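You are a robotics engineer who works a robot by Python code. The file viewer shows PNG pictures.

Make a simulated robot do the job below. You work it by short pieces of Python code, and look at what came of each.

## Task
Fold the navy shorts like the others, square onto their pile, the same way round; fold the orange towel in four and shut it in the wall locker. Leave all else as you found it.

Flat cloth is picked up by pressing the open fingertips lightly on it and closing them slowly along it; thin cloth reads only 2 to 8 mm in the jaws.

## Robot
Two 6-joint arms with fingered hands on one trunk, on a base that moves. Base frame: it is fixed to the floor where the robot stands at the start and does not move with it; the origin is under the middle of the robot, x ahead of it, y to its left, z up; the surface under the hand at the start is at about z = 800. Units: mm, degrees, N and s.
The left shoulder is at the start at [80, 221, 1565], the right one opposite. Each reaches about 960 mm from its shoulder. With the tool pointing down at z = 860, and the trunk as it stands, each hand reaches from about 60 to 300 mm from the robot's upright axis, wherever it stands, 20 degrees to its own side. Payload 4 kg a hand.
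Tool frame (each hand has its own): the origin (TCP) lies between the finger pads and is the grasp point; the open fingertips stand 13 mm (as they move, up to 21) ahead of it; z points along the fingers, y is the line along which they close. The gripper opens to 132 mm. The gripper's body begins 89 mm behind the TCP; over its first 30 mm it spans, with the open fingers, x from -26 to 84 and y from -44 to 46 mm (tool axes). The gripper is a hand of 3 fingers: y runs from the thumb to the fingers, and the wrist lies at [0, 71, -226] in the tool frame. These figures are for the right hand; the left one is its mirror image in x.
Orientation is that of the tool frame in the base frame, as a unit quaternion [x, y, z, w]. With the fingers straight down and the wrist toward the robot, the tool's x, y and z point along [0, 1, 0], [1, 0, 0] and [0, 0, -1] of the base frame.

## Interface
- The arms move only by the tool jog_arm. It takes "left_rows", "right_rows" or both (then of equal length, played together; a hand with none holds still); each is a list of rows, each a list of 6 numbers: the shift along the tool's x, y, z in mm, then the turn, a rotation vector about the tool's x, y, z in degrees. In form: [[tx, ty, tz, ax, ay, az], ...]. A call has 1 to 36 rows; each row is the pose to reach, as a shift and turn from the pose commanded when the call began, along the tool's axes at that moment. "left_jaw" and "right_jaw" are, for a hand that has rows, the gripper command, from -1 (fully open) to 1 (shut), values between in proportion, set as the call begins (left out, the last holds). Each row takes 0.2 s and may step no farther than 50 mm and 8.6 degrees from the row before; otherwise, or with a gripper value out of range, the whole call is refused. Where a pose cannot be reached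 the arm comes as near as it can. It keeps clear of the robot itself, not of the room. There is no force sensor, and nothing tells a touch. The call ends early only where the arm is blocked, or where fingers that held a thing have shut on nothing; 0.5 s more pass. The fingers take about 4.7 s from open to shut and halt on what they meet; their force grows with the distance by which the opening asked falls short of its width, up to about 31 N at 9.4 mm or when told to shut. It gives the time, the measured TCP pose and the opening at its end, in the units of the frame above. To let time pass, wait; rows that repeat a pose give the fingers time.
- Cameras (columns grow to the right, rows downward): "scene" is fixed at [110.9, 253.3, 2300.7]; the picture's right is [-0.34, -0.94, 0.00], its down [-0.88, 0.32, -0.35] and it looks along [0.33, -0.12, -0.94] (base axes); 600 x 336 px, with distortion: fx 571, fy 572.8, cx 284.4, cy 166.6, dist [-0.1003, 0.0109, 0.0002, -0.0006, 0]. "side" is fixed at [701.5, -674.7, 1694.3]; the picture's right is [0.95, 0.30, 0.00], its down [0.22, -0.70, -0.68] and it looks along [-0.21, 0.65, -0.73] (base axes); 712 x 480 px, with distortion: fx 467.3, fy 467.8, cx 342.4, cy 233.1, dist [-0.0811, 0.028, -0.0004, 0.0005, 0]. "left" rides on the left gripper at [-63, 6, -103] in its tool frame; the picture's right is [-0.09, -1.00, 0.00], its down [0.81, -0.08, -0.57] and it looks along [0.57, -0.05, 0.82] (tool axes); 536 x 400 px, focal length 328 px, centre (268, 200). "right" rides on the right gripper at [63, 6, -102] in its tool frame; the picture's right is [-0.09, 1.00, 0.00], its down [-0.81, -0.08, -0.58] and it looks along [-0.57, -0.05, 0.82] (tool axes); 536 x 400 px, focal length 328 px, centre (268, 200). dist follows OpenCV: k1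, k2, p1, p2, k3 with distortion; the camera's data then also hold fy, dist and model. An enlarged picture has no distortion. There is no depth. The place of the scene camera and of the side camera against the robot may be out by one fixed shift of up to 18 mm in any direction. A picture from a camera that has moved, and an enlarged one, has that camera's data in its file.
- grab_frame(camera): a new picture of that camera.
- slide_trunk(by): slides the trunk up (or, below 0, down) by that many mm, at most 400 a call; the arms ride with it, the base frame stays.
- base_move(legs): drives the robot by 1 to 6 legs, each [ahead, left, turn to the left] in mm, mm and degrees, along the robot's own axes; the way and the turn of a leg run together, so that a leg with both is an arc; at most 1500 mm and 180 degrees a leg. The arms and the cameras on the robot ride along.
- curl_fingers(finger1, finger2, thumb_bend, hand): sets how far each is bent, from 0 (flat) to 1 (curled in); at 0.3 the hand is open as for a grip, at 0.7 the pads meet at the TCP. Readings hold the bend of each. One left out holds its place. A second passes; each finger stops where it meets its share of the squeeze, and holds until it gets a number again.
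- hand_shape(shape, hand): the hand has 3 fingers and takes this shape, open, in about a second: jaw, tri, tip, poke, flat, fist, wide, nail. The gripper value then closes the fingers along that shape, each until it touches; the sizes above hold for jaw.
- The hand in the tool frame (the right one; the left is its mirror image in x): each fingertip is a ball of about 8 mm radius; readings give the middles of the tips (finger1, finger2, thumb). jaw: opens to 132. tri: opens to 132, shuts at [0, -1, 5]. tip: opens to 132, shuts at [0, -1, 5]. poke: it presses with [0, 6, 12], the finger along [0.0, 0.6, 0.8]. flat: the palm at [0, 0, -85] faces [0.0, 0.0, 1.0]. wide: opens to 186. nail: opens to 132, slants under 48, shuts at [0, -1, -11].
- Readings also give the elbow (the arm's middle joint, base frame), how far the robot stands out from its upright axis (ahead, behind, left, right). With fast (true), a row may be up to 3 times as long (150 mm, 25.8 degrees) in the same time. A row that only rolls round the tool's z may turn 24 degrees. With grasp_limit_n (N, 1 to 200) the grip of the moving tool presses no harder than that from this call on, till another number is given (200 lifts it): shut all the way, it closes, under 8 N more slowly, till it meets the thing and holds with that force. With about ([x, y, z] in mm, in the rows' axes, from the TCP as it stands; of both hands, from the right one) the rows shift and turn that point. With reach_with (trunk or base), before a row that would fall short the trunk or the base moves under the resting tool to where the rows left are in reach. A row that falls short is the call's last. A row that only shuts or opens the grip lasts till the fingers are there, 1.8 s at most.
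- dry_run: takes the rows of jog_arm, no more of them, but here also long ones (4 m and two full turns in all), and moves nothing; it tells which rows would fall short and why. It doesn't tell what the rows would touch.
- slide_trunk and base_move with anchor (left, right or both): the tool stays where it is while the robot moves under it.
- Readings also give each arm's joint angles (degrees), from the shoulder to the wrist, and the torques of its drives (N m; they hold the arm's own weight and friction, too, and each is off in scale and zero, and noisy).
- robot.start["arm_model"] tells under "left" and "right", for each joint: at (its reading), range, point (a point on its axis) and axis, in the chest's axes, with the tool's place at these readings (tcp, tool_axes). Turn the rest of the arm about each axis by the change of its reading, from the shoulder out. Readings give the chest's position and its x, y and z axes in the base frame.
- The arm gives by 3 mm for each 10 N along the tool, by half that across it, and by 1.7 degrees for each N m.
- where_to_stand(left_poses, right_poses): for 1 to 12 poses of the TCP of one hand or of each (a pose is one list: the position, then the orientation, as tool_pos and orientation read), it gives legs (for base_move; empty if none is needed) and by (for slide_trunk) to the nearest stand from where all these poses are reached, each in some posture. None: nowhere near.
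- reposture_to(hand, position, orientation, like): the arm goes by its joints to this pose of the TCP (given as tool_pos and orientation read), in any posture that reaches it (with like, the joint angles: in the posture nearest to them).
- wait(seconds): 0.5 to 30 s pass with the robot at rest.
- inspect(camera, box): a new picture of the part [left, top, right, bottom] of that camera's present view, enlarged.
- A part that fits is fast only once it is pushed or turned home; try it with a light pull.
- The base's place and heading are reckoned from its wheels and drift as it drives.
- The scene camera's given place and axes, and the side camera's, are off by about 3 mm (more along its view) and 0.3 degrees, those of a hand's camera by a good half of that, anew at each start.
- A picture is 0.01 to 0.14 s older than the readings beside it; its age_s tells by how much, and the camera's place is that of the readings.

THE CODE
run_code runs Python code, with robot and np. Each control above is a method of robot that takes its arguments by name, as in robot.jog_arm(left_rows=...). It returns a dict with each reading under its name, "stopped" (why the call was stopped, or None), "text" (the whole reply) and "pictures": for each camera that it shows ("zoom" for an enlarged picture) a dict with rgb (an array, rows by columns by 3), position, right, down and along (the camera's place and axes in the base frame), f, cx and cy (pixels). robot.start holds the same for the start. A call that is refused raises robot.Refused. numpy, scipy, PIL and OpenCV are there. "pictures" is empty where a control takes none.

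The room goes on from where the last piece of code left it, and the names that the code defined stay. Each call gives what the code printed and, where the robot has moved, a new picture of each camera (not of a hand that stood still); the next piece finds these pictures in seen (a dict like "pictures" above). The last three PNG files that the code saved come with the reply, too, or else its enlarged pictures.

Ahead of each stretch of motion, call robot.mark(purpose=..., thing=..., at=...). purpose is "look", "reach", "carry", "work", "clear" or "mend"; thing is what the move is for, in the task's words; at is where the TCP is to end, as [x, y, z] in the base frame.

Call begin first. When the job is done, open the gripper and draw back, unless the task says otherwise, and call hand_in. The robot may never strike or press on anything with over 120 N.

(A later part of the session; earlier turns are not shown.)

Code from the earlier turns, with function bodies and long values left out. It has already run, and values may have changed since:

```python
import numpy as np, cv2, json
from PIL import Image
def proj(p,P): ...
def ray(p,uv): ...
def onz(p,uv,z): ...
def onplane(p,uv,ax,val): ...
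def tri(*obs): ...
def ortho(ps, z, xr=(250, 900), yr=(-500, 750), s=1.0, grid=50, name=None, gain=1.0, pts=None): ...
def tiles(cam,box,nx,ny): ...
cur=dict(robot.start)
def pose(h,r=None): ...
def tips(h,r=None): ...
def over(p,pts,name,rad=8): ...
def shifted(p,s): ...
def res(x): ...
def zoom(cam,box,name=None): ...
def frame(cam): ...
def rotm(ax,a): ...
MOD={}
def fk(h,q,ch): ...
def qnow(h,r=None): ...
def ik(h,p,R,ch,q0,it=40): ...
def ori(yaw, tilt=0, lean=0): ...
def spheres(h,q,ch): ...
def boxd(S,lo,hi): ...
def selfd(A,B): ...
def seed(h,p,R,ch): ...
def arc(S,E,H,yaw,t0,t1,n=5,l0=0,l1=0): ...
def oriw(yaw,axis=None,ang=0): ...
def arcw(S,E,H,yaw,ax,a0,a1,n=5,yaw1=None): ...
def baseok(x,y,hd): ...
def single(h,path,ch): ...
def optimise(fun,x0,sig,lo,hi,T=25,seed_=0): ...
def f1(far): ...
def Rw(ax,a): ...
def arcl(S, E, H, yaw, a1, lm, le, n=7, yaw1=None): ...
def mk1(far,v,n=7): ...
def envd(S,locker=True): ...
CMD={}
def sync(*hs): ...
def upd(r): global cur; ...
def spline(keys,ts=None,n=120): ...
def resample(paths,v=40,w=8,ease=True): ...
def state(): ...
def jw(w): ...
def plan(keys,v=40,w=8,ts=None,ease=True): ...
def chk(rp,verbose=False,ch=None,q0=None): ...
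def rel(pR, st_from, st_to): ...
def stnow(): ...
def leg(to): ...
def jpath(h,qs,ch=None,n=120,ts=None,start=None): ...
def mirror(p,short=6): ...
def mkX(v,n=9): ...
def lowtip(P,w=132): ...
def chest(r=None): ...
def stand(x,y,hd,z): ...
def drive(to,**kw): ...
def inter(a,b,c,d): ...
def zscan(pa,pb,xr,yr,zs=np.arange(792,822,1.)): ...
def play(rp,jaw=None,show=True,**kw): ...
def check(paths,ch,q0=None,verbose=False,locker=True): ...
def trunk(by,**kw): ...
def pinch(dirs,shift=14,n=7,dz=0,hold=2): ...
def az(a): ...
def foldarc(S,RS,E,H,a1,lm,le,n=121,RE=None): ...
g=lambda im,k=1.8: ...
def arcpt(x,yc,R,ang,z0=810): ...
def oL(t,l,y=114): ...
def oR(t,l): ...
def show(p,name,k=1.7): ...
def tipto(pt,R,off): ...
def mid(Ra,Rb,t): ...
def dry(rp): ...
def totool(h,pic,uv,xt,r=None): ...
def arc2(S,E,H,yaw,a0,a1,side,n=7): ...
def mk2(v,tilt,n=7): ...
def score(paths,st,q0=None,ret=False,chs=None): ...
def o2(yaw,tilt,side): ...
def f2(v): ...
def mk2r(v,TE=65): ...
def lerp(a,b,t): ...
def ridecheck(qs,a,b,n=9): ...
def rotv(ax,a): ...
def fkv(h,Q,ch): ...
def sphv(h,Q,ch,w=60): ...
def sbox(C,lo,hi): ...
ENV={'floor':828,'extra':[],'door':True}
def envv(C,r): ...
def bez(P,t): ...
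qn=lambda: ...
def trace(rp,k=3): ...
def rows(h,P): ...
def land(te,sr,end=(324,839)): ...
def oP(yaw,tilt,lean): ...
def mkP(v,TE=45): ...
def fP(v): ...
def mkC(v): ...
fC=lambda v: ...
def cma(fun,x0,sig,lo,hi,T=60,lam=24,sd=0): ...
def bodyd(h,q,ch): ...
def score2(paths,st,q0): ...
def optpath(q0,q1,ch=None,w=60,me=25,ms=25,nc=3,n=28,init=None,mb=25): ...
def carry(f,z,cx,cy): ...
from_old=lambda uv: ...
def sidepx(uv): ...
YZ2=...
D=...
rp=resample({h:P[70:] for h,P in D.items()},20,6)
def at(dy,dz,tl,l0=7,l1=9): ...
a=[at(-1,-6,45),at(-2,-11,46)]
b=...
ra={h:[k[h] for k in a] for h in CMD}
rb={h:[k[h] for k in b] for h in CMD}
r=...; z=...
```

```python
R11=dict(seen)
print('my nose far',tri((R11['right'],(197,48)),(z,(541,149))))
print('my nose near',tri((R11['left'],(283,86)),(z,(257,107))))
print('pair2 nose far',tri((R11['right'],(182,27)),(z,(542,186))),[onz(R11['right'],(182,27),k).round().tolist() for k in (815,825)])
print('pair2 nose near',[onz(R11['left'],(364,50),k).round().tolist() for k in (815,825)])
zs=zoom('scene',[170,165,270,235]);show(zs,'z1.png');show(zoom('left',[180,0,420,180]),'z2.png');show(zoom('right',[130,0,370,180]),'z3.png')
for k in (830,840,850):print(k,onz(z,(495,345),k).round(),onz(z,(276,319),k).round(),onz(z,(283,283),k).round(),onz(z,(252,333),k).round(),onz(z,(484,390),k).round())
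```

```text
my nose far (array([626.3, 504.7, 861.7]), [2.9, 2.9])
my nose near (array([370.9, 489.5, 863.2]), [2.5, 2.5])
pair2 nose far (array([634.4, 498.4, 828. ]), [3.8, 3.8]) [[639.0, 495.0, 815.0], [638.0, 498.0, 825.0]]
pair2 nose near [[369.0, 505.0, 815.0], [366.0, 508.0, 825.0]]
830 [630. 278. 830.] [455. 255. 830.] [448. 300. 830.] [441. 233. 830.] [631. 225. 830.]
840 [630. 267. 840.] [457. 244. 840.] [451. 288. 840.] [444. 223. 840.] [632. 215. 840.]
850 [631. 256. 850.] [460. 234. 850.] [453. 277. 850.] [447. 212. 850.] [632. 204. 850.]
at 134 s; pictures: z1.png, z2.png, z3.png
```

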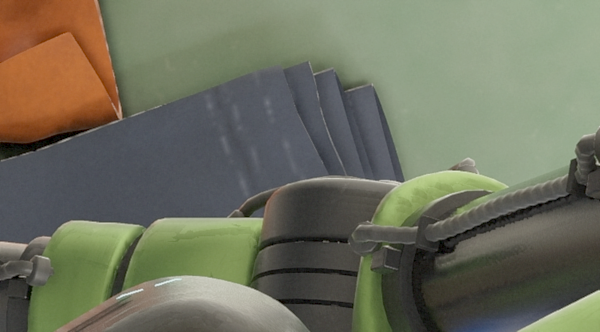

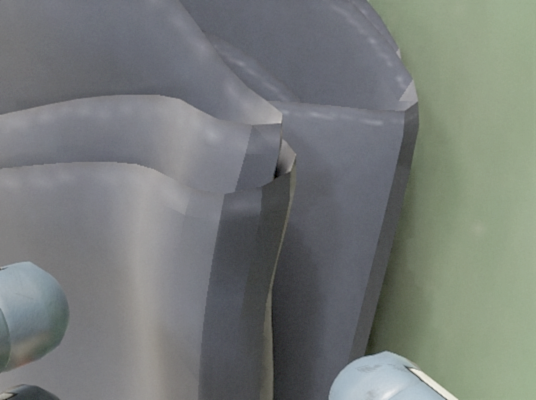

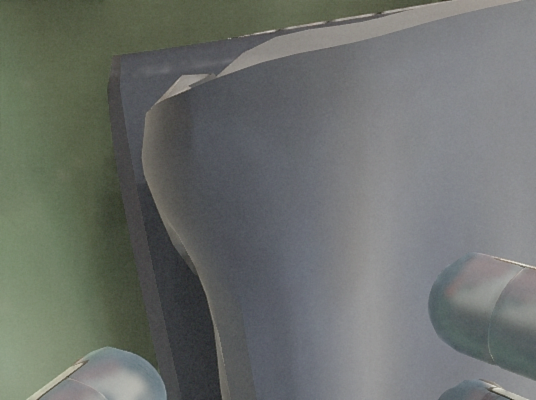

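```python
sync()
offF=np.array([0,30.5,5.])
RLp=oP(-90,26,2);RRp=oP(-90,24,3)
def pat(dzs):return {'left':[tipto((405,480+dy,z),RLp,offF) for dy,z in dzs],'right':[tipto((583,489+dy,z),RRp,offF) for dy,z in dzs]}
rp=pat([(-5,890),(-3,875),(0,861),(1,850),(1,844),(1,850),(1,868),(0,890)]);r=chk(rp);print([lowtip(P,44) for P in rp.values()])
if r and dry(rp):
    robot.mark(purpose='work',thing='navy shorts',at=rp['right'][4][0].round().tolist())
    r=play(rp);z=zoom('side',[300,100,470,240]);show(z,'z1.png');ortho([z],845,xr=(300,670),yr=(170,530),s=2,grid=20,gain=1.6,name='o1.png')
```

```text
rows 8 {'err': 0.2, 'jm': 25, 'elbow': 42, 'sd': 42, 'ed': (-1, 'locker')}
[807, 808]
dry ok
left [404.7 509.9 881.3] err [-0.6  0.3  0.2] 0.3 w 43.4 q [-15. -18. 106. -14. -83. -96.] tipz [880.1 882.  855.9] tq [ 0.19  4.01  6.88  0.16  0.25 -0.02]
right [583.  518.4 882.5] err [-0.4 -0.5  0.3] 0.5 w 44.6 q [-37.  23.  58.   6. -66. 147.] tipz [882.6 880.9 858.2] tq [ 1.11 16.71  6.24 -0.13  0.08 -0.23]
at 136 s; pictures: scene, right, left, side, z1.png, o1.png
```

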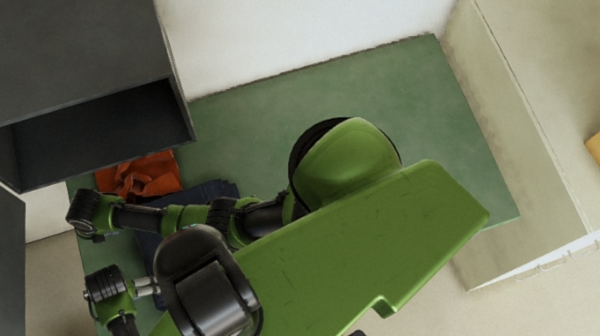

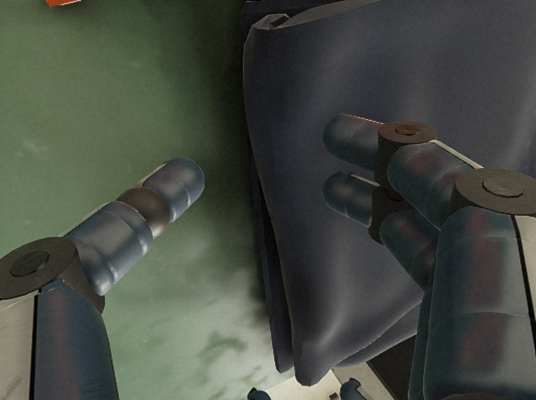

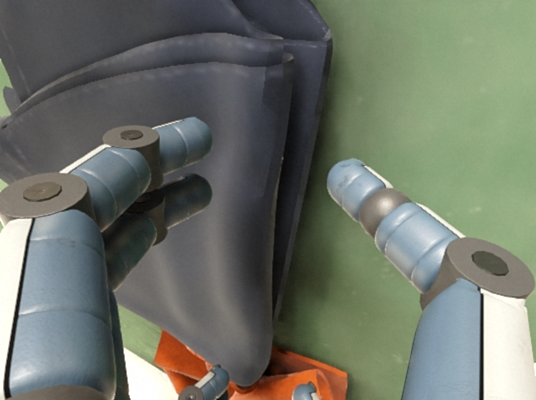

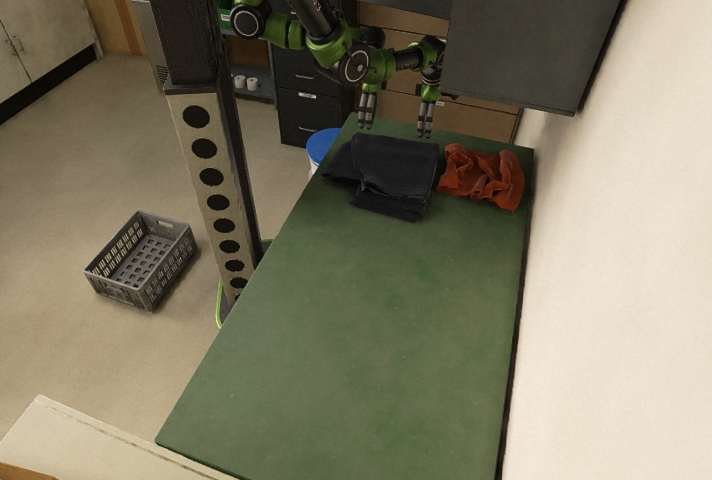

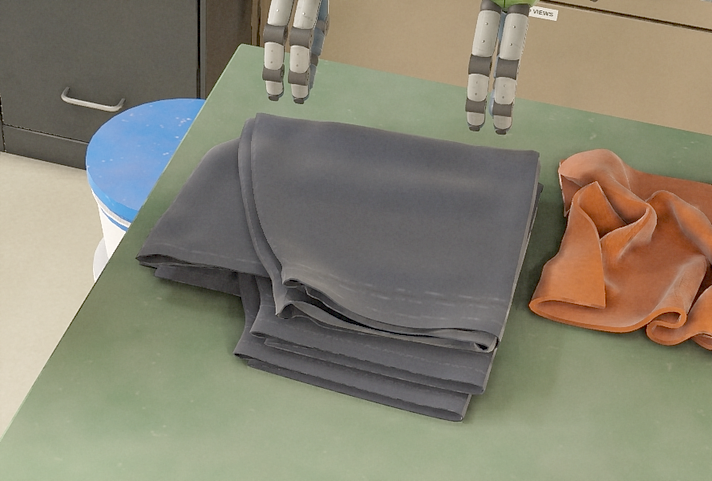

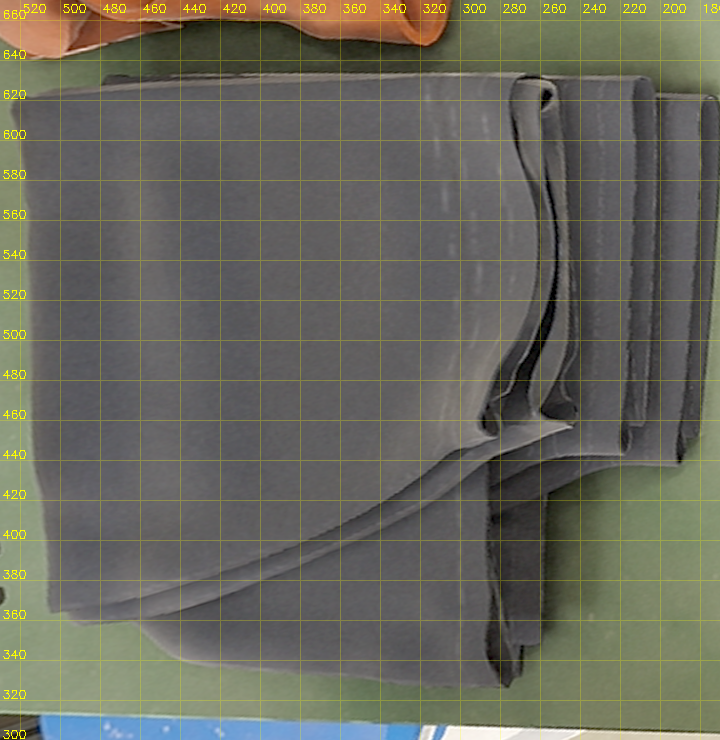

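```python
t1=zoom('side',[430,135,535,220]);t2=zoom('side',[470,170,535,220]);t3=zoom('side',[430,140,495,205])
Image.fromarray(np.hstack([t3['rgb'],t2['rgb']])).save('z1.png')
ts_=zoom('scene',[85,135,195,225])
Image.fromarray(np.hstack([ortho([p],808,xr=(620,920),yr=(300,660),s=2,grid=20,gain=1.1) for p in (t1,ts_)])).save('o1.png')
print(onz(t2,(437,402),804))
```

```text
[860.90439156 332.79971902 804.        ]
at 136 s; pictures: z1.png, o1.png
```

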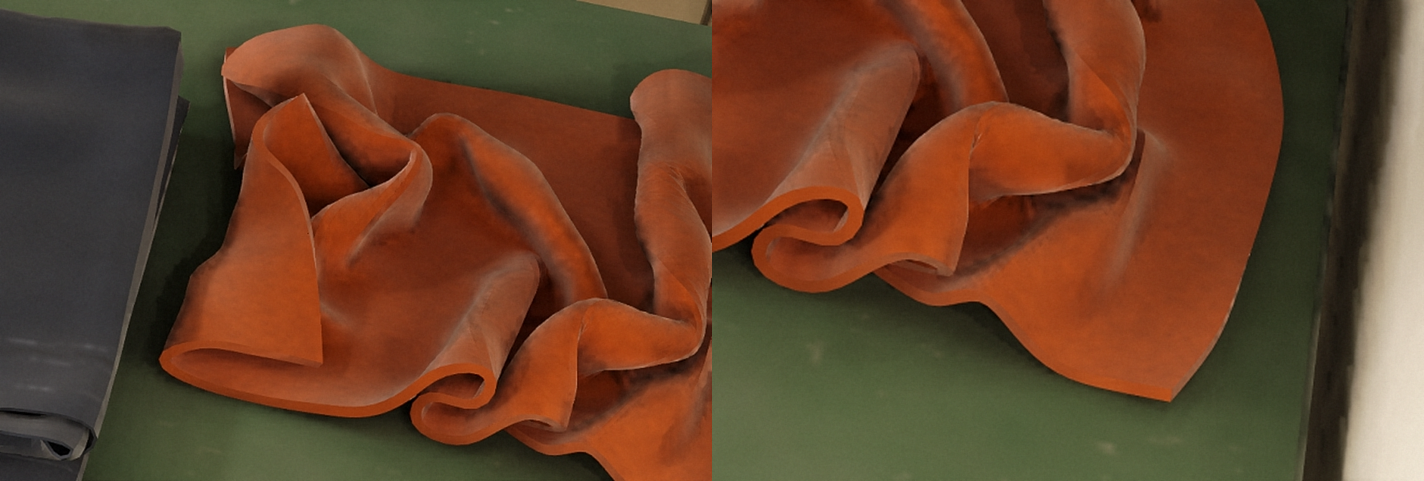

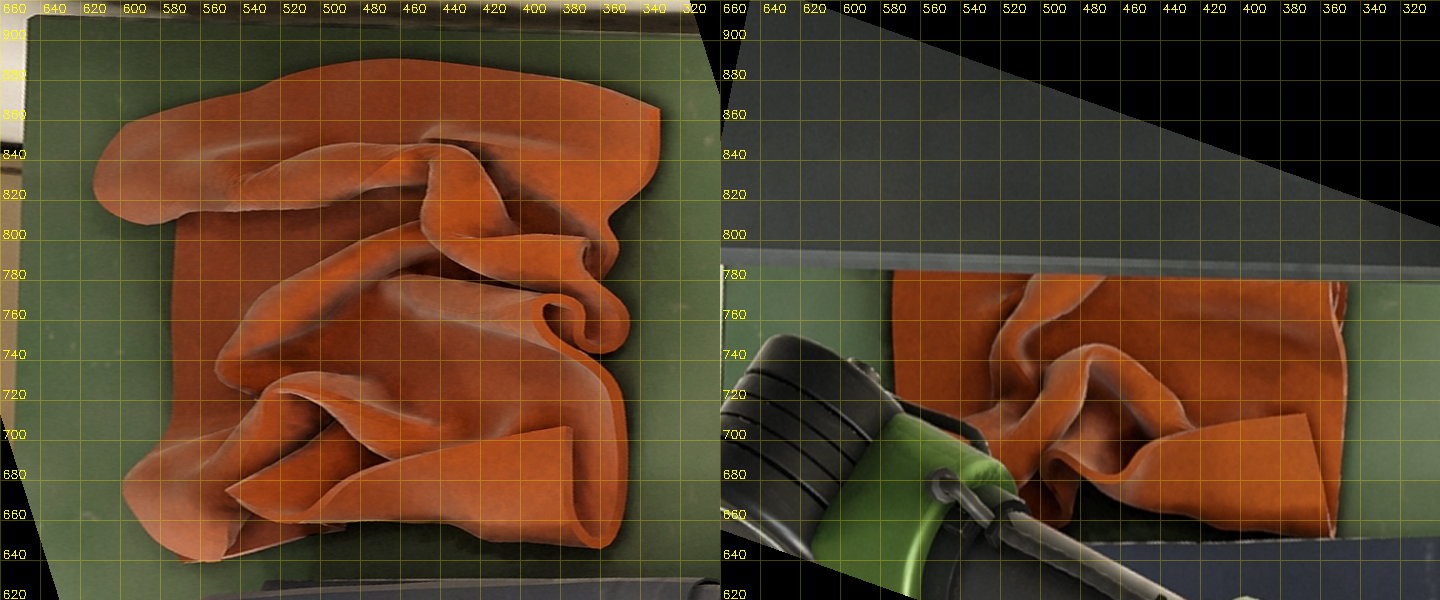

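```python
def one(h,path,st,q0):
    ch=stand(*st);q=q0;M=[];E=0;inf=[1e9]*3
    for p,R in path:
        q,er=ik(h,p,R,ch,q,it=25);E+=max(er-0.5,0);mg=np.minimum(q-MOD[h]['rng'][:,0],MOD[h]['rng'][:,1]-q);mg[2]=(mg[2]-10)*0.6
        C,r,_,_=sphv(h,q[None],ch,44);C=C[0];S=np.c_[C,r][:-4]
        e=min(boxd(S,[616,263,1158],[920,668,1462]),(910-S[:,0]-S[:,3]).min()*2.5,boxd(S,[320,200,0],[640,510,870]));b=bodyd(h,q,ch)
        M+=[mg.min()*4,e*1.5,b*1.5];inf=np.minimum(inf,[mg.min(),e,b])
    M.append((baseok(*st[:3])-20)*1.5);M=np.array(M)
    return -8*np.log(np.exp(-np.clip(M,-500,500)/8).sum())-3*E,(inf.round().tolist(),round(E,1),q.round().tolist())
def pathB(yaw):return [(np.array([835,320,880.]),Rw('y',-12)*ori(yaw)),(np.array([848,350,835.]),ori(yaw)),(np.array([848,350,813.]),ori(yaw)),(np.array([835,250,860.]),Rw('y',-10)*ori(yaw))]
oL_=cma(lambda v:one('left',pathB(v[4]),v[:4],np.array([0,20,70,-35,-90,-80.])),[200,100,-10,1400,-105],[40,60,12,40,4],[-100,-200,-60,1250,-112],[300,350,60,1585,-90],T=12);print('L',oL_[0].round(),oL_[1:])
oR_=cma(lambda v:one('right',pathB(v[4]),v[:4],np.array([0,20,70,-35,-90,-90.])),[147,277,22,1400,115],[1e-3,1e-3,1e-3,40,6],[-100,-200,-60,1250,90],[300,350,60,1585,135],T=8);print('R here',oR_[0].round(),oR_[1:])
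for st in ([150,0,0,1380],[200,0,0,1400],[150,100,0,1370],[200,50,-10,1400],[120,50,-15,1370],[200,-50,10,1400]):print(st,one('left',pathB(-108),st,np.array([0,20,70,-35,-90,-80.])))
```

```text
L [ 205.  268.  -17. 1422. -112.] (np.float64(2.1414749241027295), ([20.0, 1.0, 213.0], 0, [-15.0, 19.0, 78.0, -45.0, -95.0, -81.0]))
R here [ 147.  277.   22. 1355.  135.] (np.float64(8.004448365338845), ([22.0, 6.0, 244.0], 0, [-3.0, 17.0, 91.0, -41.0, -83.0, -112.0]))
[150, 0, 0, 1380] (np.float64(1.036968102740749), ([13.0, 1.0, 294.0], 0, [-4.0, 26.0, 73.0, -40.0, -80.0, -101.0]))
[200, 0, 0, 1400] (np.float64(1.0418559092405746), ([22.0, 1.0, 248.0], 0, [-4.0, 18.0, 83.0, -40.0, -81.0, -101.0]))
[150, 100, 0, 1370] (np.float64(1.0783377712493416), ([15.0, 1.0, 289.0], 0, [-14.0, 29.0, 71.0, -42.0, -87.0, -93.0]))
[200, 50, -10, 1400] (np.float64(1.006240415157052), ([25.0, 1.0, 220.0], 0, [2.0, 13.0, 90.0, -41.0, -86.0, -99.0]))
[120, 50, -15, 1370] (np.float64(1.0035576931871886), ([21.0, 1.0, 286.0], 0, [9.0, 23.0, 80.0, -40.0, -85.0, -101.0]))
[200, -50, 10, 1400] (np.float64(0.9886560503371907), ([11.0, 1.0, 275.0], 0, [-9.0, 24.0, 74.0, -39.0, -76.0, -103.0]))
at 136 s; pictures: none, as the robot has not moved
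```

```python
sync()
ST4=[150,-15,0,1385]
tL=rel(((545,40,905),Rw('y',-18)*ori(-105)),stnow(),ST4);tR=rel(((520,-290,930),ori(15,65)),stnow(),ST4);print(tL[0],tR[0])
qL,eL=ik('left',*tL,chest(),qnow('left'));qR,eR=ik('right',*tR,chest(),[10,-20,120,0,-30,0]);print(qL.round(),eL,qR.round(),eR,bodyd('right',qR,chest()),bodyd('left',qL,chest()))
ridecheck({'left':qL,'right':qR},stnow(),ST4[:3]+[stnow()[3]])
```

```text
[ 492.18647472  476.96765864 1057.7       ] [ 593.17726579  161.80760387 1082.7       ]
[ -46.   -6.  120.  -53. -115.  -77.] 4.080625290577511 [ 39. -35. 137.  20. -87. -53.] 0.10907593098226212 -63.71086778432908 117.89750011374073
[(101, 'locker', 49), (87, 'locker', 78), (75, 'locker', 111), (65, 'locker', 148), (59, 'locker', 165), (73, 'locker', 171), (109, 'locker', 179), (154, 'locker', 189), (196, 'cab', 156)]
at 136 s; pictures: none, as the robot has not moved
```

```python
tL=rel(((555,30,905),Rw('y',-30)*ori(-105)),stnow(),ST4);tR=rel(((620,-310,915),ori(15,60)),stnow(),ST4);print(tL[0],tR[0])
qL,eL=ik('left',*tL,chest(),qnow('left'));qR,eR=ik('right',*tR,chest(),[10,-20,120,0,-30,0]);print(qL.round(),eL,qR.round(),eR,bodyd('right',qR,chest()),bodyd('left',qL,chest()))
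ridecheck({'left':qL,'right':qR},stnow(),ST4[:3]+[stnow()[3]])
ENV['floor']=820;ENV['extra']=[([320,200,0],[640,515,855]),([640,330,0],[900,620,850])]
app=optpath(qn(),{'left':qL,'right':qR},w=50,nc=4,n=36,mb=30)
rp=resample(app,45,8.3);r=chk(rp,True);print([lowtip(P,50) for P in rp.values()]);dry(rp)
```

```text
[ 505.21400366  471.46461496 1057.7       ] [ 693.35461414  180.89945757 1067.7       ]
[ -51.   -9.  119.  -58. -110.  -65.] 0.19337894833631153 [ 26. -17. 126.  13. -93. -38.] 0.07391712058817695 43.81761417473747 118.38739808439257
[(74, 'locker', 49), (89, 'locker', 78), (78, 'locker', 111), (69, 'locker', 148), (64, 'locker', 165), (82, 'locker', 171), (119, 'locker', 179), (165, 'locker', 189), (177, 'cab', 156)]
path cost (np.float64(64.4), {'left': (20, 80), 'right': (8, 36), 'self': 25})
0 l [403. 510. 883.] [-15. -19. 106. -14. -84. -96.] 0.0 91 door | 0 r [583. 519. 885.] [-38.  22.  60.   6. -66. 144.] 0.0 5 locker | self 42
1 l [400. 511. 888.] [-15. -20. 108. -15. -84. -94.] 0.2 94 door | 1 r [584. 517. 889.] [-39.  19.  65.   6. -66. 137.] 0.0 15 locker | self 38
2 l [399. 512. 893.] [-16. -21. 110. -16. -84. -93.] 0.2 98 door | 2 r [587. 514. 895.] [-39.  16.  70.   6. -66. 130.] 0.0 24 locker | self 32
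3 l [399. 512. 898.] [-17. -21. 111. -18. -84. -91.] 0.2 103 door | 3 r [592. 506. 900.] [-39.  13.  75.   6. -67. 122.] 0.0 32 locker | self 27
4 l [401. 512. 904.] [-19. -22. 112. -19. -85. -90.] 0.2 108 door | 4 r [597. 495. 905.] [-38.   9.  80.   6. -67. 114.] 0.0 37 locker | self 25
5 l [405. 512. 911.] [-21. -21. 113. -21. -86. -88.] 0.0 115 door | 5 r [604. 480. 910.] [-37.   6.  84.   7. -68. 105.] 0.0 40 locker | self 27
6 l [411. 512. 919.] [-23. -21. 114. -24. -88. -87.] 0.0 121 door | 6 r [611. 460. 914.] [-35.   2.  89.   7. -68.  95.] 0.0 42 locker | self 32
7 l [419. 510. 928.] [-25. -20. 115. -26. -90. -85.] 0.0 124 door | 7 r [618. 435. 918.] [-32.  -3.  94.   8. -69.  84.] 0.0 42 locker | self 42
8 l [429. 508. 938.] [-28. -19. 116. -29. -92. -83.] 0.0 128 door | 8 r [624. 407. 924.] [-29.  -7.  98.   9. -71.  73.] 0.0 41 locker | self 56
9 l [439. 506. 950.] [-31. -18. 116. -32. -94. -81.] 0.0 133 door | 9 r [629. 377. 930.] [-24. -11. 103.  10. -72.  60.] 0.0 40 locker | self 71
10 l [451. 502. 963.] [-34. -17. 117. -35. -96. -79.] 0.0 137 door | 10 r [632. 347. 940.] [-19. -15. 107.  11. -74.  47.] 0.0 37 locker | self 87
11 l [462. 498. 978.] [-37. -15. 118. -39. -98. -77.] 0.0 140 door | 11 r [637. 319. 954.] [-12. -18. 111.  12. -77.  34.] 0.0 34 locker | self 102
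12 l [473. 493. 993.] [ -40.  -14.  118.  -43. -101.  -75.] 0.0 135 locker | 12 r [644. 293. 972.] [ -5. -20. 115.  12. -80.  20.] 0.0 39 locker | self 117
13 l [ 483.  487. 1009.] [ -43.  -13.  119.  -47. -103.  -72.] 0.0 127 locker | 13 r [655. 268. 994.] [  2. -21. 119.  12. -83.   6.] 0.0 50 locker | self 132
14 l [ 491.  482. 1025.] [ -46.  -11.  119.  -50. -106.  -70.] 0.0 122 locker | 14 r [ 670.  243. 1018.] [ 10. -21. 121.  13. -86.  -9.] 0.0 56 locker | self 149
15 l [ 498.  477. 1040.] [ -48.  -10.  119.  -54. -108.  -68.] 0.0 114 locker | 15 r [ 684.  216. 1043.] [ 17. -19. 124.  13. -90. -22.] 0.0 50 locker | self 159
16 l [ 503.  473. 1053.] [ -50.   -9.  119.  -57. -110.  -66.] 0.0 107 locker | 16 r [ 692.  191. 1061.] [ 24. -18. 125.  13. -92. -34.] 0.0 63 locker | self 159
17 l [ 505.  471. 1058.] [ -51.   -9.  119.  -58. -110.  -65.] 0.1 105 locker | 17 r [ 693.  181. 1068.] [ 26. -17. 126.  13. -93. -38.] 0.0 72 locker | self 158
rows 18 {'err': 0.2, 'jm': 5, 'elbow': 60, 'sd': 25, 'ed': (5, 'locker')}
[854, 856]
dry ok
at 136 s; pictures: scene, side
```

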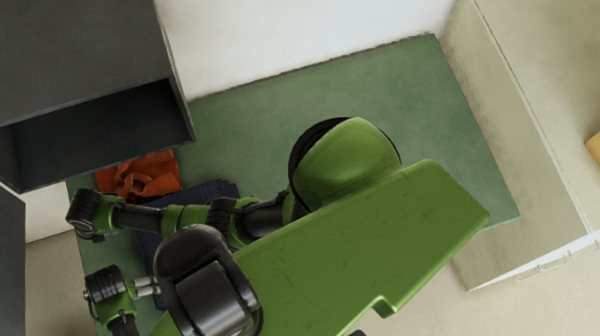

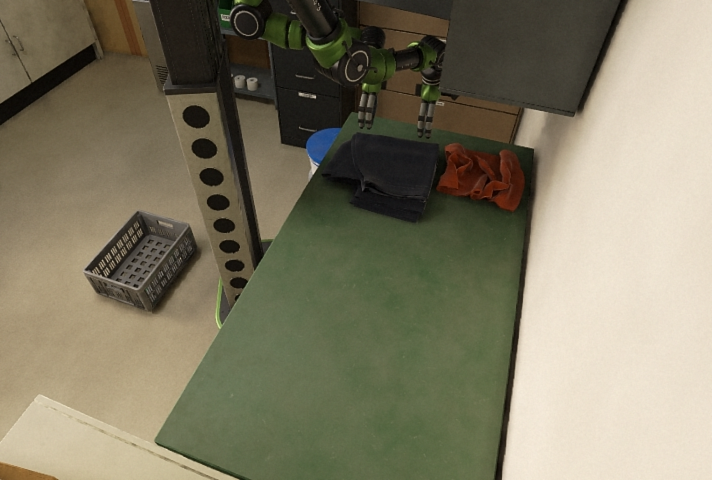

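```python
def lowover(P,lo,hi,w=50):
    y=w/2+8.5;T=np.vstack([p+R.apply([[12,y,5],[-12,y,5],[0,-y,5]]) for p,R in P]);m=(T[:,0]>lo[0])&(T[:,0]<hi[0])&(T[:,1]>lo[1])&(T[:,1]<hi[1]);return round(T[m,2].min()-8) if m.any() else 9999
lw=[lowover(P,(330,200),(645,520)) for P in rp.values()];print(lw)
if min(lw)>868:
    robot.mark(purpose='clear',thing='navy shorts',at=tL[0].round().tolist())
    r=play(rp,jaw={'left':jw(44),'right':jw(80)})
    if r['ok']:
        robot.mark(purpose='reach',thing='orange towel',at=[848,350,815])
        r=drive(ST4);r=trunk(round(ST4[3]-cur['chest position'][2]))
        ps=zoom('scene',[125,170,270,320]);pd=zoom('side',[315,115,450,230])
        Image.fromarray(np.hstack([ortho([p],845,xr=(300,670),yr=(190,530),s=2,grid=20,gain=1.6) for p in (pd,ps)])).save('o1.png')
```

```text
[885, 883]
left [ 505.5  470.8 1057.2] err [ 0.4 -0.7 -0.4] 0.2 w 44.3 q [ -51.   -9.  119.  -58. -110.  -65.] tipz [1035.8 1046.  1050.1] tq [ 0.56  6.28  6.13 -0.65  0.47  0.15]
right [ 693.7  182.1 1068.5] err [0.4 1.2 0.8] 0.5 w 79.0 q [ 25. -17. 126.  12. -94. -38.] tipz [1098.2 1098.3 1016.4] tq [ 0.56  4.47  6.05  0.26  0.47 -0.25]
[-53.3, -289.4, -22.1] -> [152.2, -25.3, 0.2] [153.8, -25.5, 1537.7]
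left [ 557.6   24.9 1057.8] err [0. 0. 0.] 0.0 w 44.3 q [ -51.   -9.  119.  -58. -110.  -65.] tipz [1036.3 1046.6 1050.8] tq [-0.16  6.37  6.39 -0.74  0.4   0.07]
right [ 625.8 -312.9 1068.2] err [0. 0. 0.] 0.0 w 79.0 q [ 25. -17. 126.  12. -94. -38.] tipz [1097.9 1098.  1016.1] tq [ 0.69  4.35  6.37  0.31  0.4  -0.28]
[154.1, -23.6, 1384.5]
left [557.9  26.1 905.5] err [0. 0. 0.] 0.0 w 44.3 q [ -51.   -9.  120.  -58. -110.  -65.] tipz [884.1 894.3 898.4] tq [ 0.21  7.23  6.32 -0.6   0.41  0.15]
right [ 626.  -312.1  915.8] err [0. 0. 0.] 0.0 w 79.0 q [ 25. -17. 126.  12. -94. -38.] tipz [945.5 945.5 863.7] tq [ 0.7   4.62  6.21  0.24  0.48 -0.27]
at 146 s; pictures: scene, right, left, side, o1.png
```

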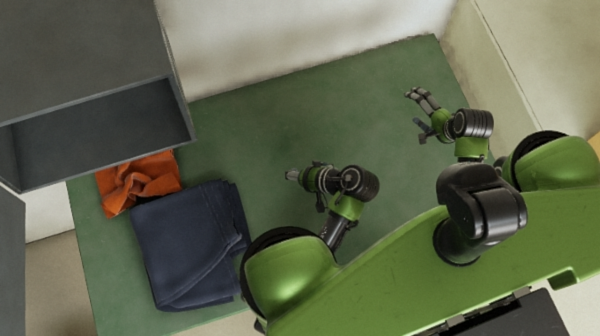

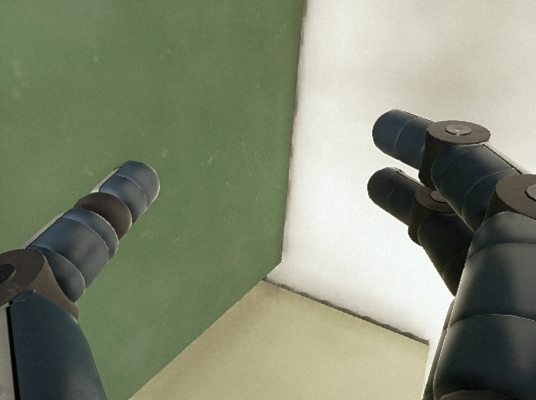

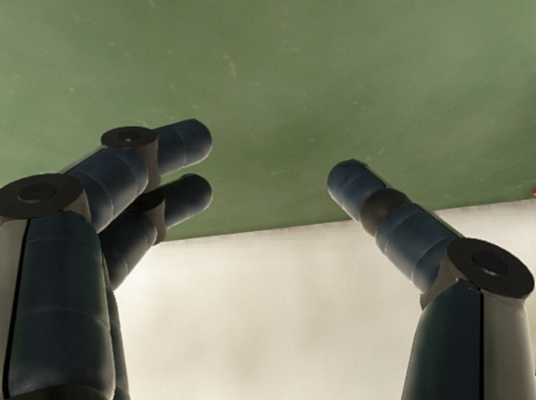

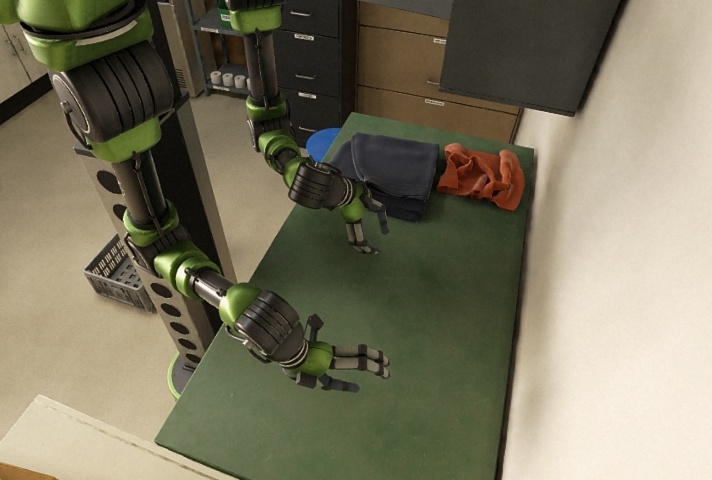

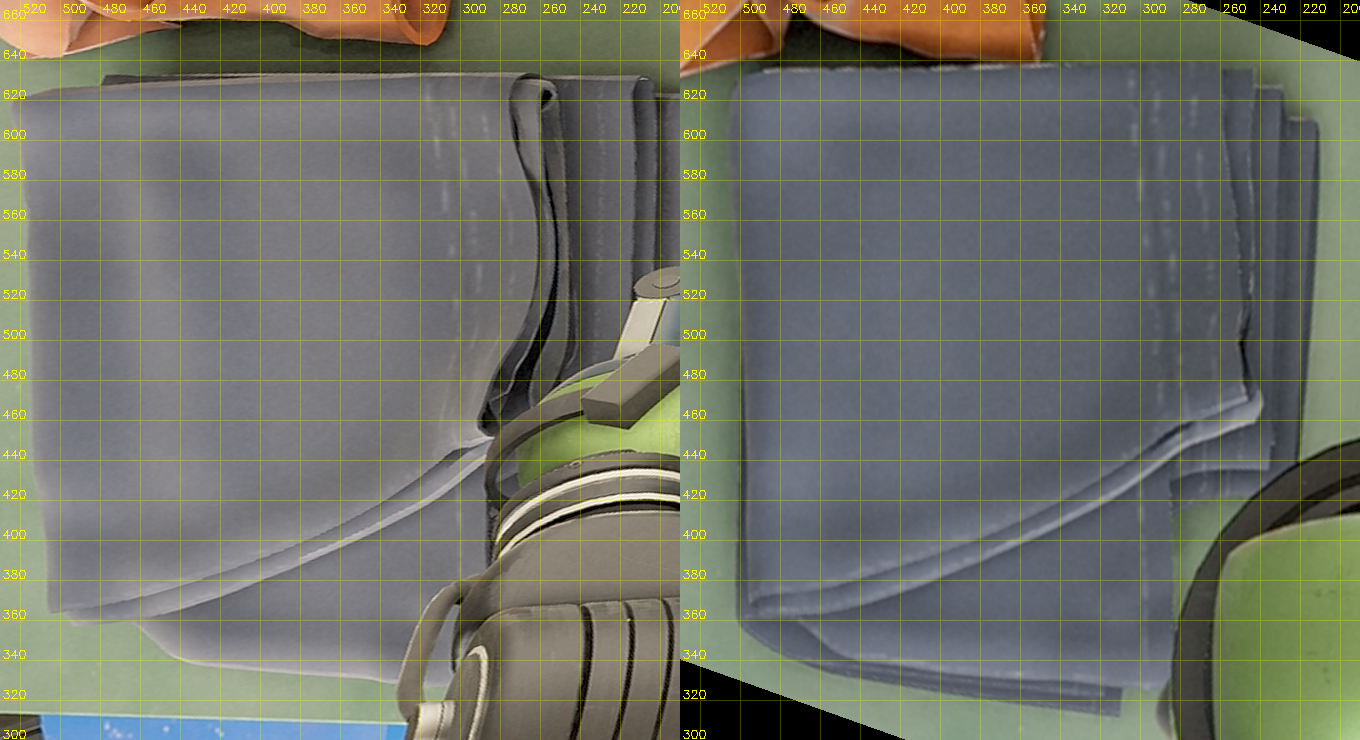

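```python
a=zoom('side',[330,200,430,280]);over(a,tips('left'),'z1.png',9);b=zoom('side',[320,335,420,405]);over(b,tips('right'),'z2.png',9)
RB=ori(-102,-1.6)
rp=plan({'left':[((720,150,885),Rw('y',-18)*ori(-104)),((820,290,858),Rw('y',-6)*ori(-103)),((843,346,838),RB)]},v=42,ts=[0,.45,.82,1]);r=chk(rp)
C,rr,_,_=sphv('left',np.array([q['left'] for q in r['Q']]),chest(),44);print('locker',(sbox(C,[616,263,1158],[920,668,1462])-rr).min(1).round(),'wall',(910-C[...,0]-rr).min(1).round());dry(rp)
```

```text
[ 5.428e+02 -1.000e-01  8.921e+02] [290.6 312.3]
[563.7  -5.9 902.3] [341.7 318.6]
[566.9  56.9 906.4] [391.7 195.6]
[ 650.  -293.   953.5] [458.3 208. ]
[ 655.4 -315.9  953.5] [457.2 294.3]
[ 605.7 -318.2  871.7] [258.2 385.3]
rows 12 {'err': 0.1, 'jm': 7, 'elbow': 50, 'sd': 176, 'ed': (24, 'locker')}
locker [241. 213. 187. 162. 139. 115.  86.  58.  35.  24.  29.  35.] wall [315. 280. 247. 215. 185. 156. 130. 100.  72.  46.  27.  20.]
dry ok
at 146 s; pictures: scene, side, z1.png, z2.png
```

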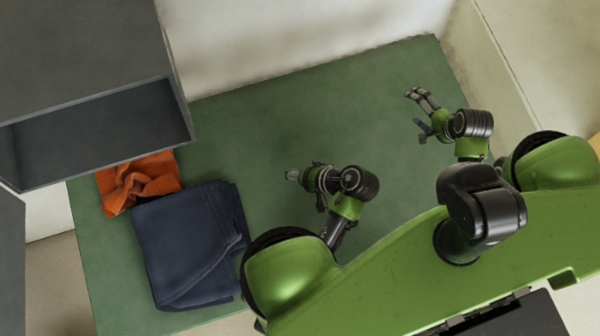

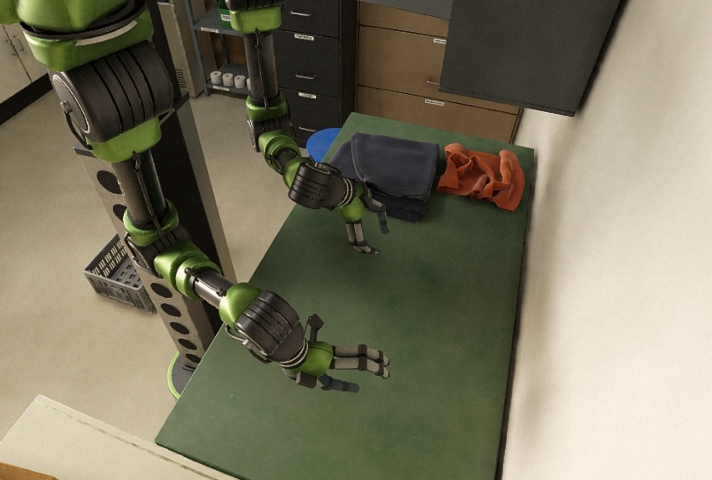

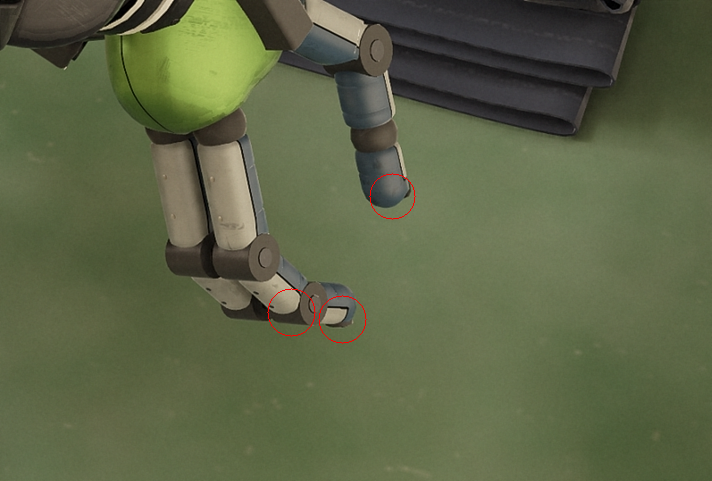

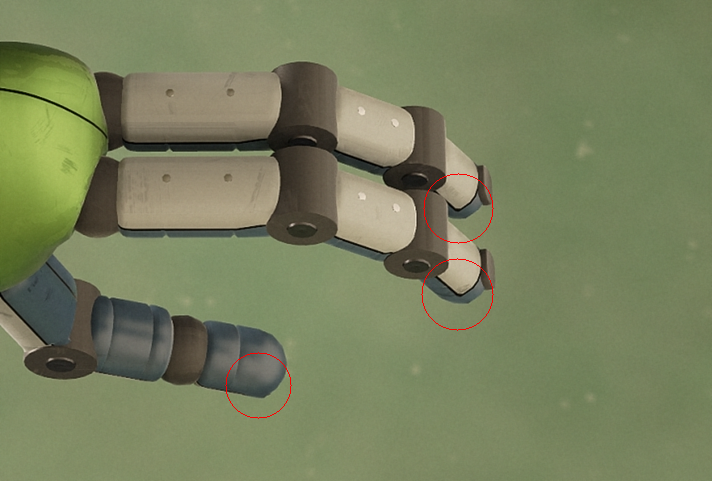

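```python
rp=plan({'left':[((720,145,885),Rw('y',-18)*ori(-104)),((822,283,857),Rw('y',-6)*ori(-103)),((848,340,837),RB)]},v=42,ts=[0,.45,.82,1]);r=chk(rp)
if r and r['ed'][0]>15 and dry(rp):
    r=play(rp);p=frame('left');ortho([p],805,xr=(780,920),yr=(270,430),s=4,grid=20,name='o1.png',pts=tips('left'));show(zoom('side',[470,140,560,230]),'z1.png',1.1)
```

```text
rows 12 {'err': 0.1, 'jm': 7, 'elbow': 48, 'sd': 175, 'ed': (19, 'wall')}
dry ok
left [847.5 341.1 836.4] err [-0.5  1.1 -0.6] 0.1 w 44.3 q [   6.   38.   49.  -40.  -76. -102.] tipz [823.6 822.1 825.4] tq [-1.04e+00  2.17e+01  6.83e+00 -4.50e-01  2.70e-01  2.00e-02]
right [ 626.  -311.2  915.8] err [0.  0.9 0. ] 0.2 w 79.0 q [ 26. -17. 126.  12. -94. -38.] tipz [945.5 945.6 863.7] tq [ 0.58  4.56  6.01  0.23  0.4  -0.25]
at 149 s; pictures: scene, left, side, o1.png, z1.png
```

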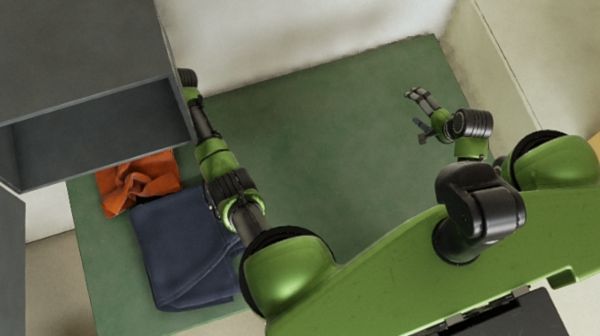

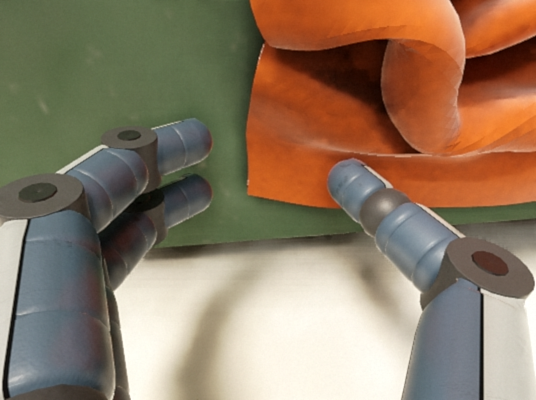

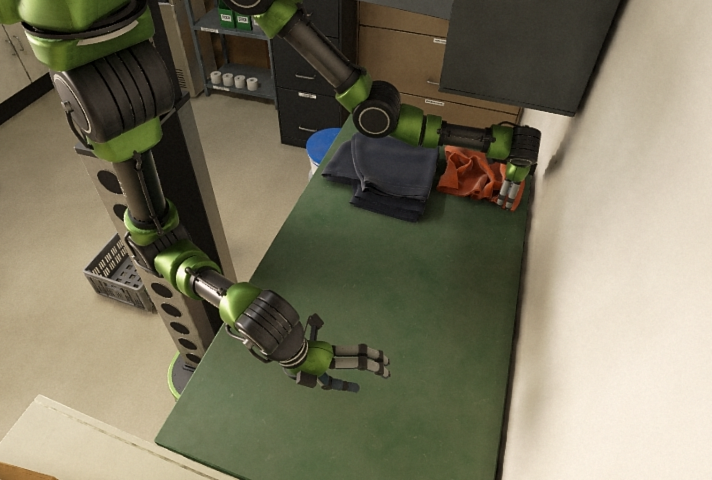

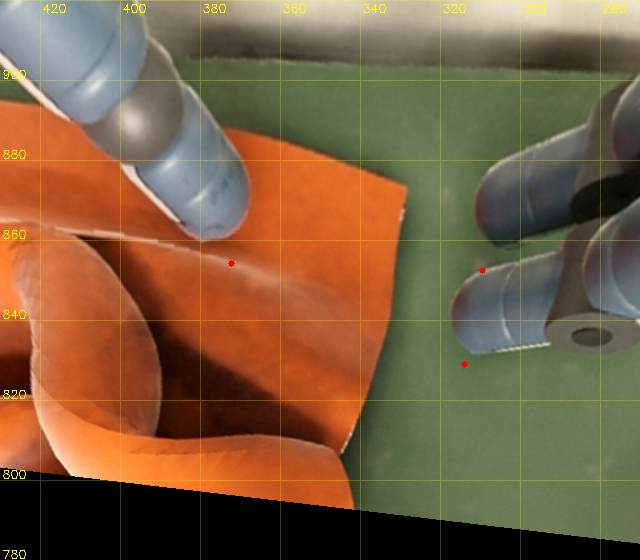

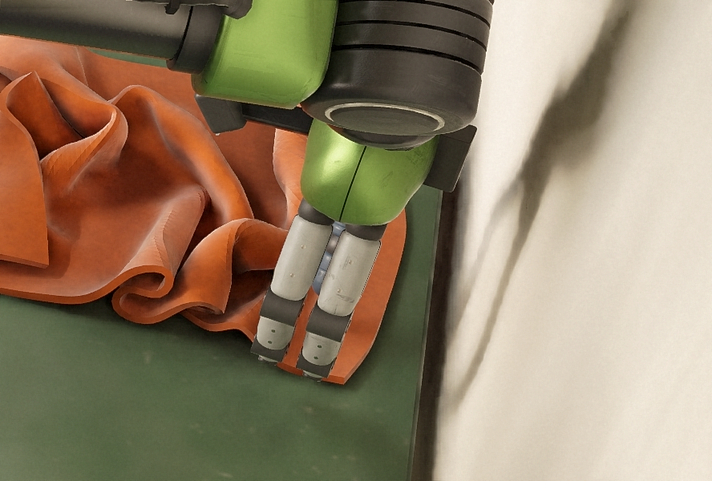

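```python
import inspect as _i
print(state())
pl=frame('left'); ps=frame('side'); pr=frame('right')
show(pl,'l.png'); show(ps,'s.png'); show(pr,'r.png')
```

```text
left [847.5 341.1 836.4] err [-0.5  1.1 -0.6] 0.1 w 44.3 q [   6.   38.   49.  -40.  -76. -102.] tipz [823.6 822.1 825.4] tq [-1.04e+00  2.17e+01  6.83e+00 -4.50e-01  2.70e-01  2.00e-02]
right [ 626.  -311.2  915.8] err [0.  0.9 0. ] 0.2 w 79.0 q [ 26. -17. 126.  12. -94. -38.] tipz [945.5 945.6 863.7] tq [ 0.58  4.56  6.01  0.23  0.4  -0.25]
None
at 149 s; pictures: l.png, s.png, r.png
```

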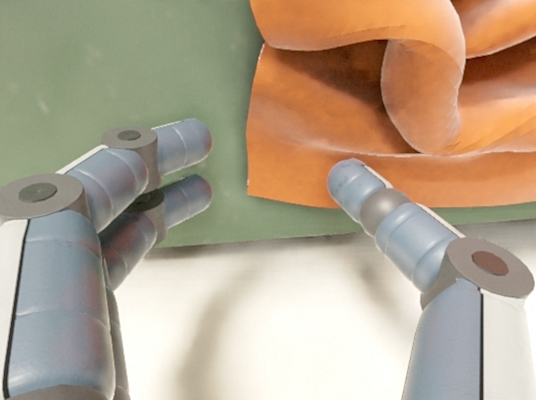

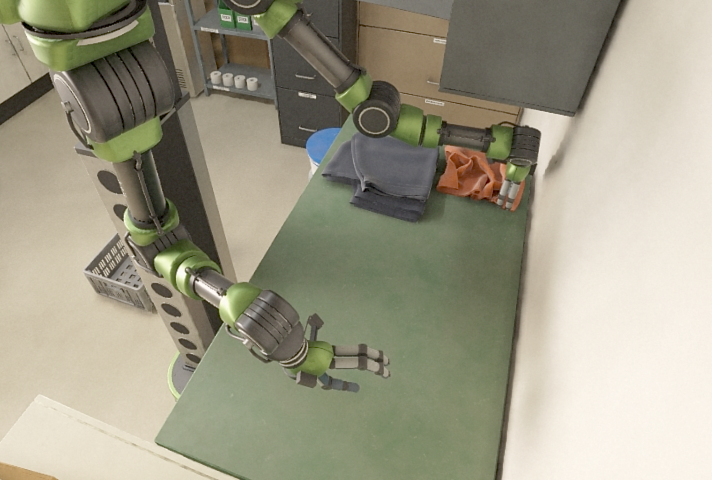

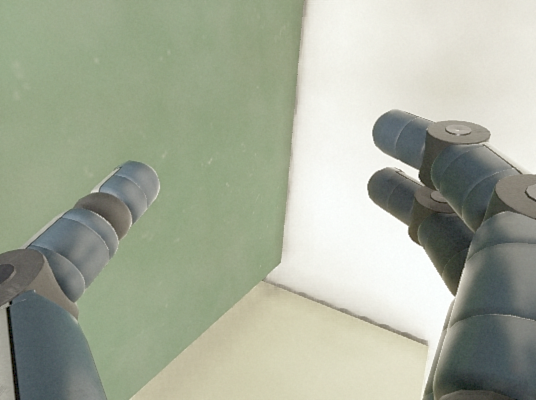

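```python
RB=CMD['left'][1]
p0=CMD['left'][0]
print(p0, tips('left'))
tgt=np.array([p0[0]+5,p0[1]+9,813.])
T=tips('left')
T=np.array(T if not isinstance(T,dict) else list(T.values()))
land=T+np.array([5,9,0]); land[:,2]=803
print(land)
over(pl,land,'l.png',4)
ortho([pl],805,(760,920),(280,440),s=4,grid=20,name='o.png',pts=land)
rp=plan({'left':[((tgt[0],tgt[1],824),RB),(tgt,RB)]},v=8)
chk(rp,True); dry(rp)
z=zoom('side',[420,130,560,230],'z.png')
```

```text
[848. 340. 837.] [[829.04275318 314.07442453 831.61791778]
 [852.4850496  309.41283627 830.10850294]
 [854.27883582 372.36186467 833.43298096]]
[[834.04275318 323.07442453 803.        ]
 [857.4850496  318.41283627 803.        ]
 [859.27883582 381.36186467 803.        ]]
[834.  323.1 803. ] [221.2 117.9]
[857.5 318.4 803. ] [221.3 166.5]
[859.3 381.4 803. ] [355.2 154.3]
0 l [849. 342. 835.] [   6.   39.   47.  -41.  -75. -102.] 0.1 18 wall | 0 r [ 626. -312.  916.] [ 26. -17. 126.  12. -94. -38.] 0.0 129 table | self 302
1 l [852. 347. 829.] [   6.   40.   45.  -41.  -74. -101.] 0.0 16 wall | 1 r [ 626. -312.  916.] [ 26. -17. 126.  12. -94. -38.] 0.0 129 table | self 302
2 l [853. 349. 823.] [   7.   41.   42.  -41.  -72. -100.] 0.2 15 wall | 2 r [ 626. -312.  916.] [ 26. -17. 126.  12. -94. -38.] 0.0 129 table | self 302
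3 l [853. 349. 816.] [  7.  42.  40. -42. -71. -99.] 0.2 15 wall | 3 r [ 626. -312.  916.] [ 26. -17. 126.  12. -94. -38.] 0.0 129 table | self 302
4 l [853. 349. 813.] [  7.  42.  39. -42. -70. -98.] 0.0 15 wall | 4 r [ 626. -312.  916.] [ 26. -17. 126.  12. -94. -38.] 0.0 129 table | self 302
rows 5 {'err': 0.2, 'jm': 21, 'elbow': 39, 'sd': 302, 'ed': (15, 'wall')}
dry ok
at 149 s; pictures: scene, side, l.png, o.png, z.png
```

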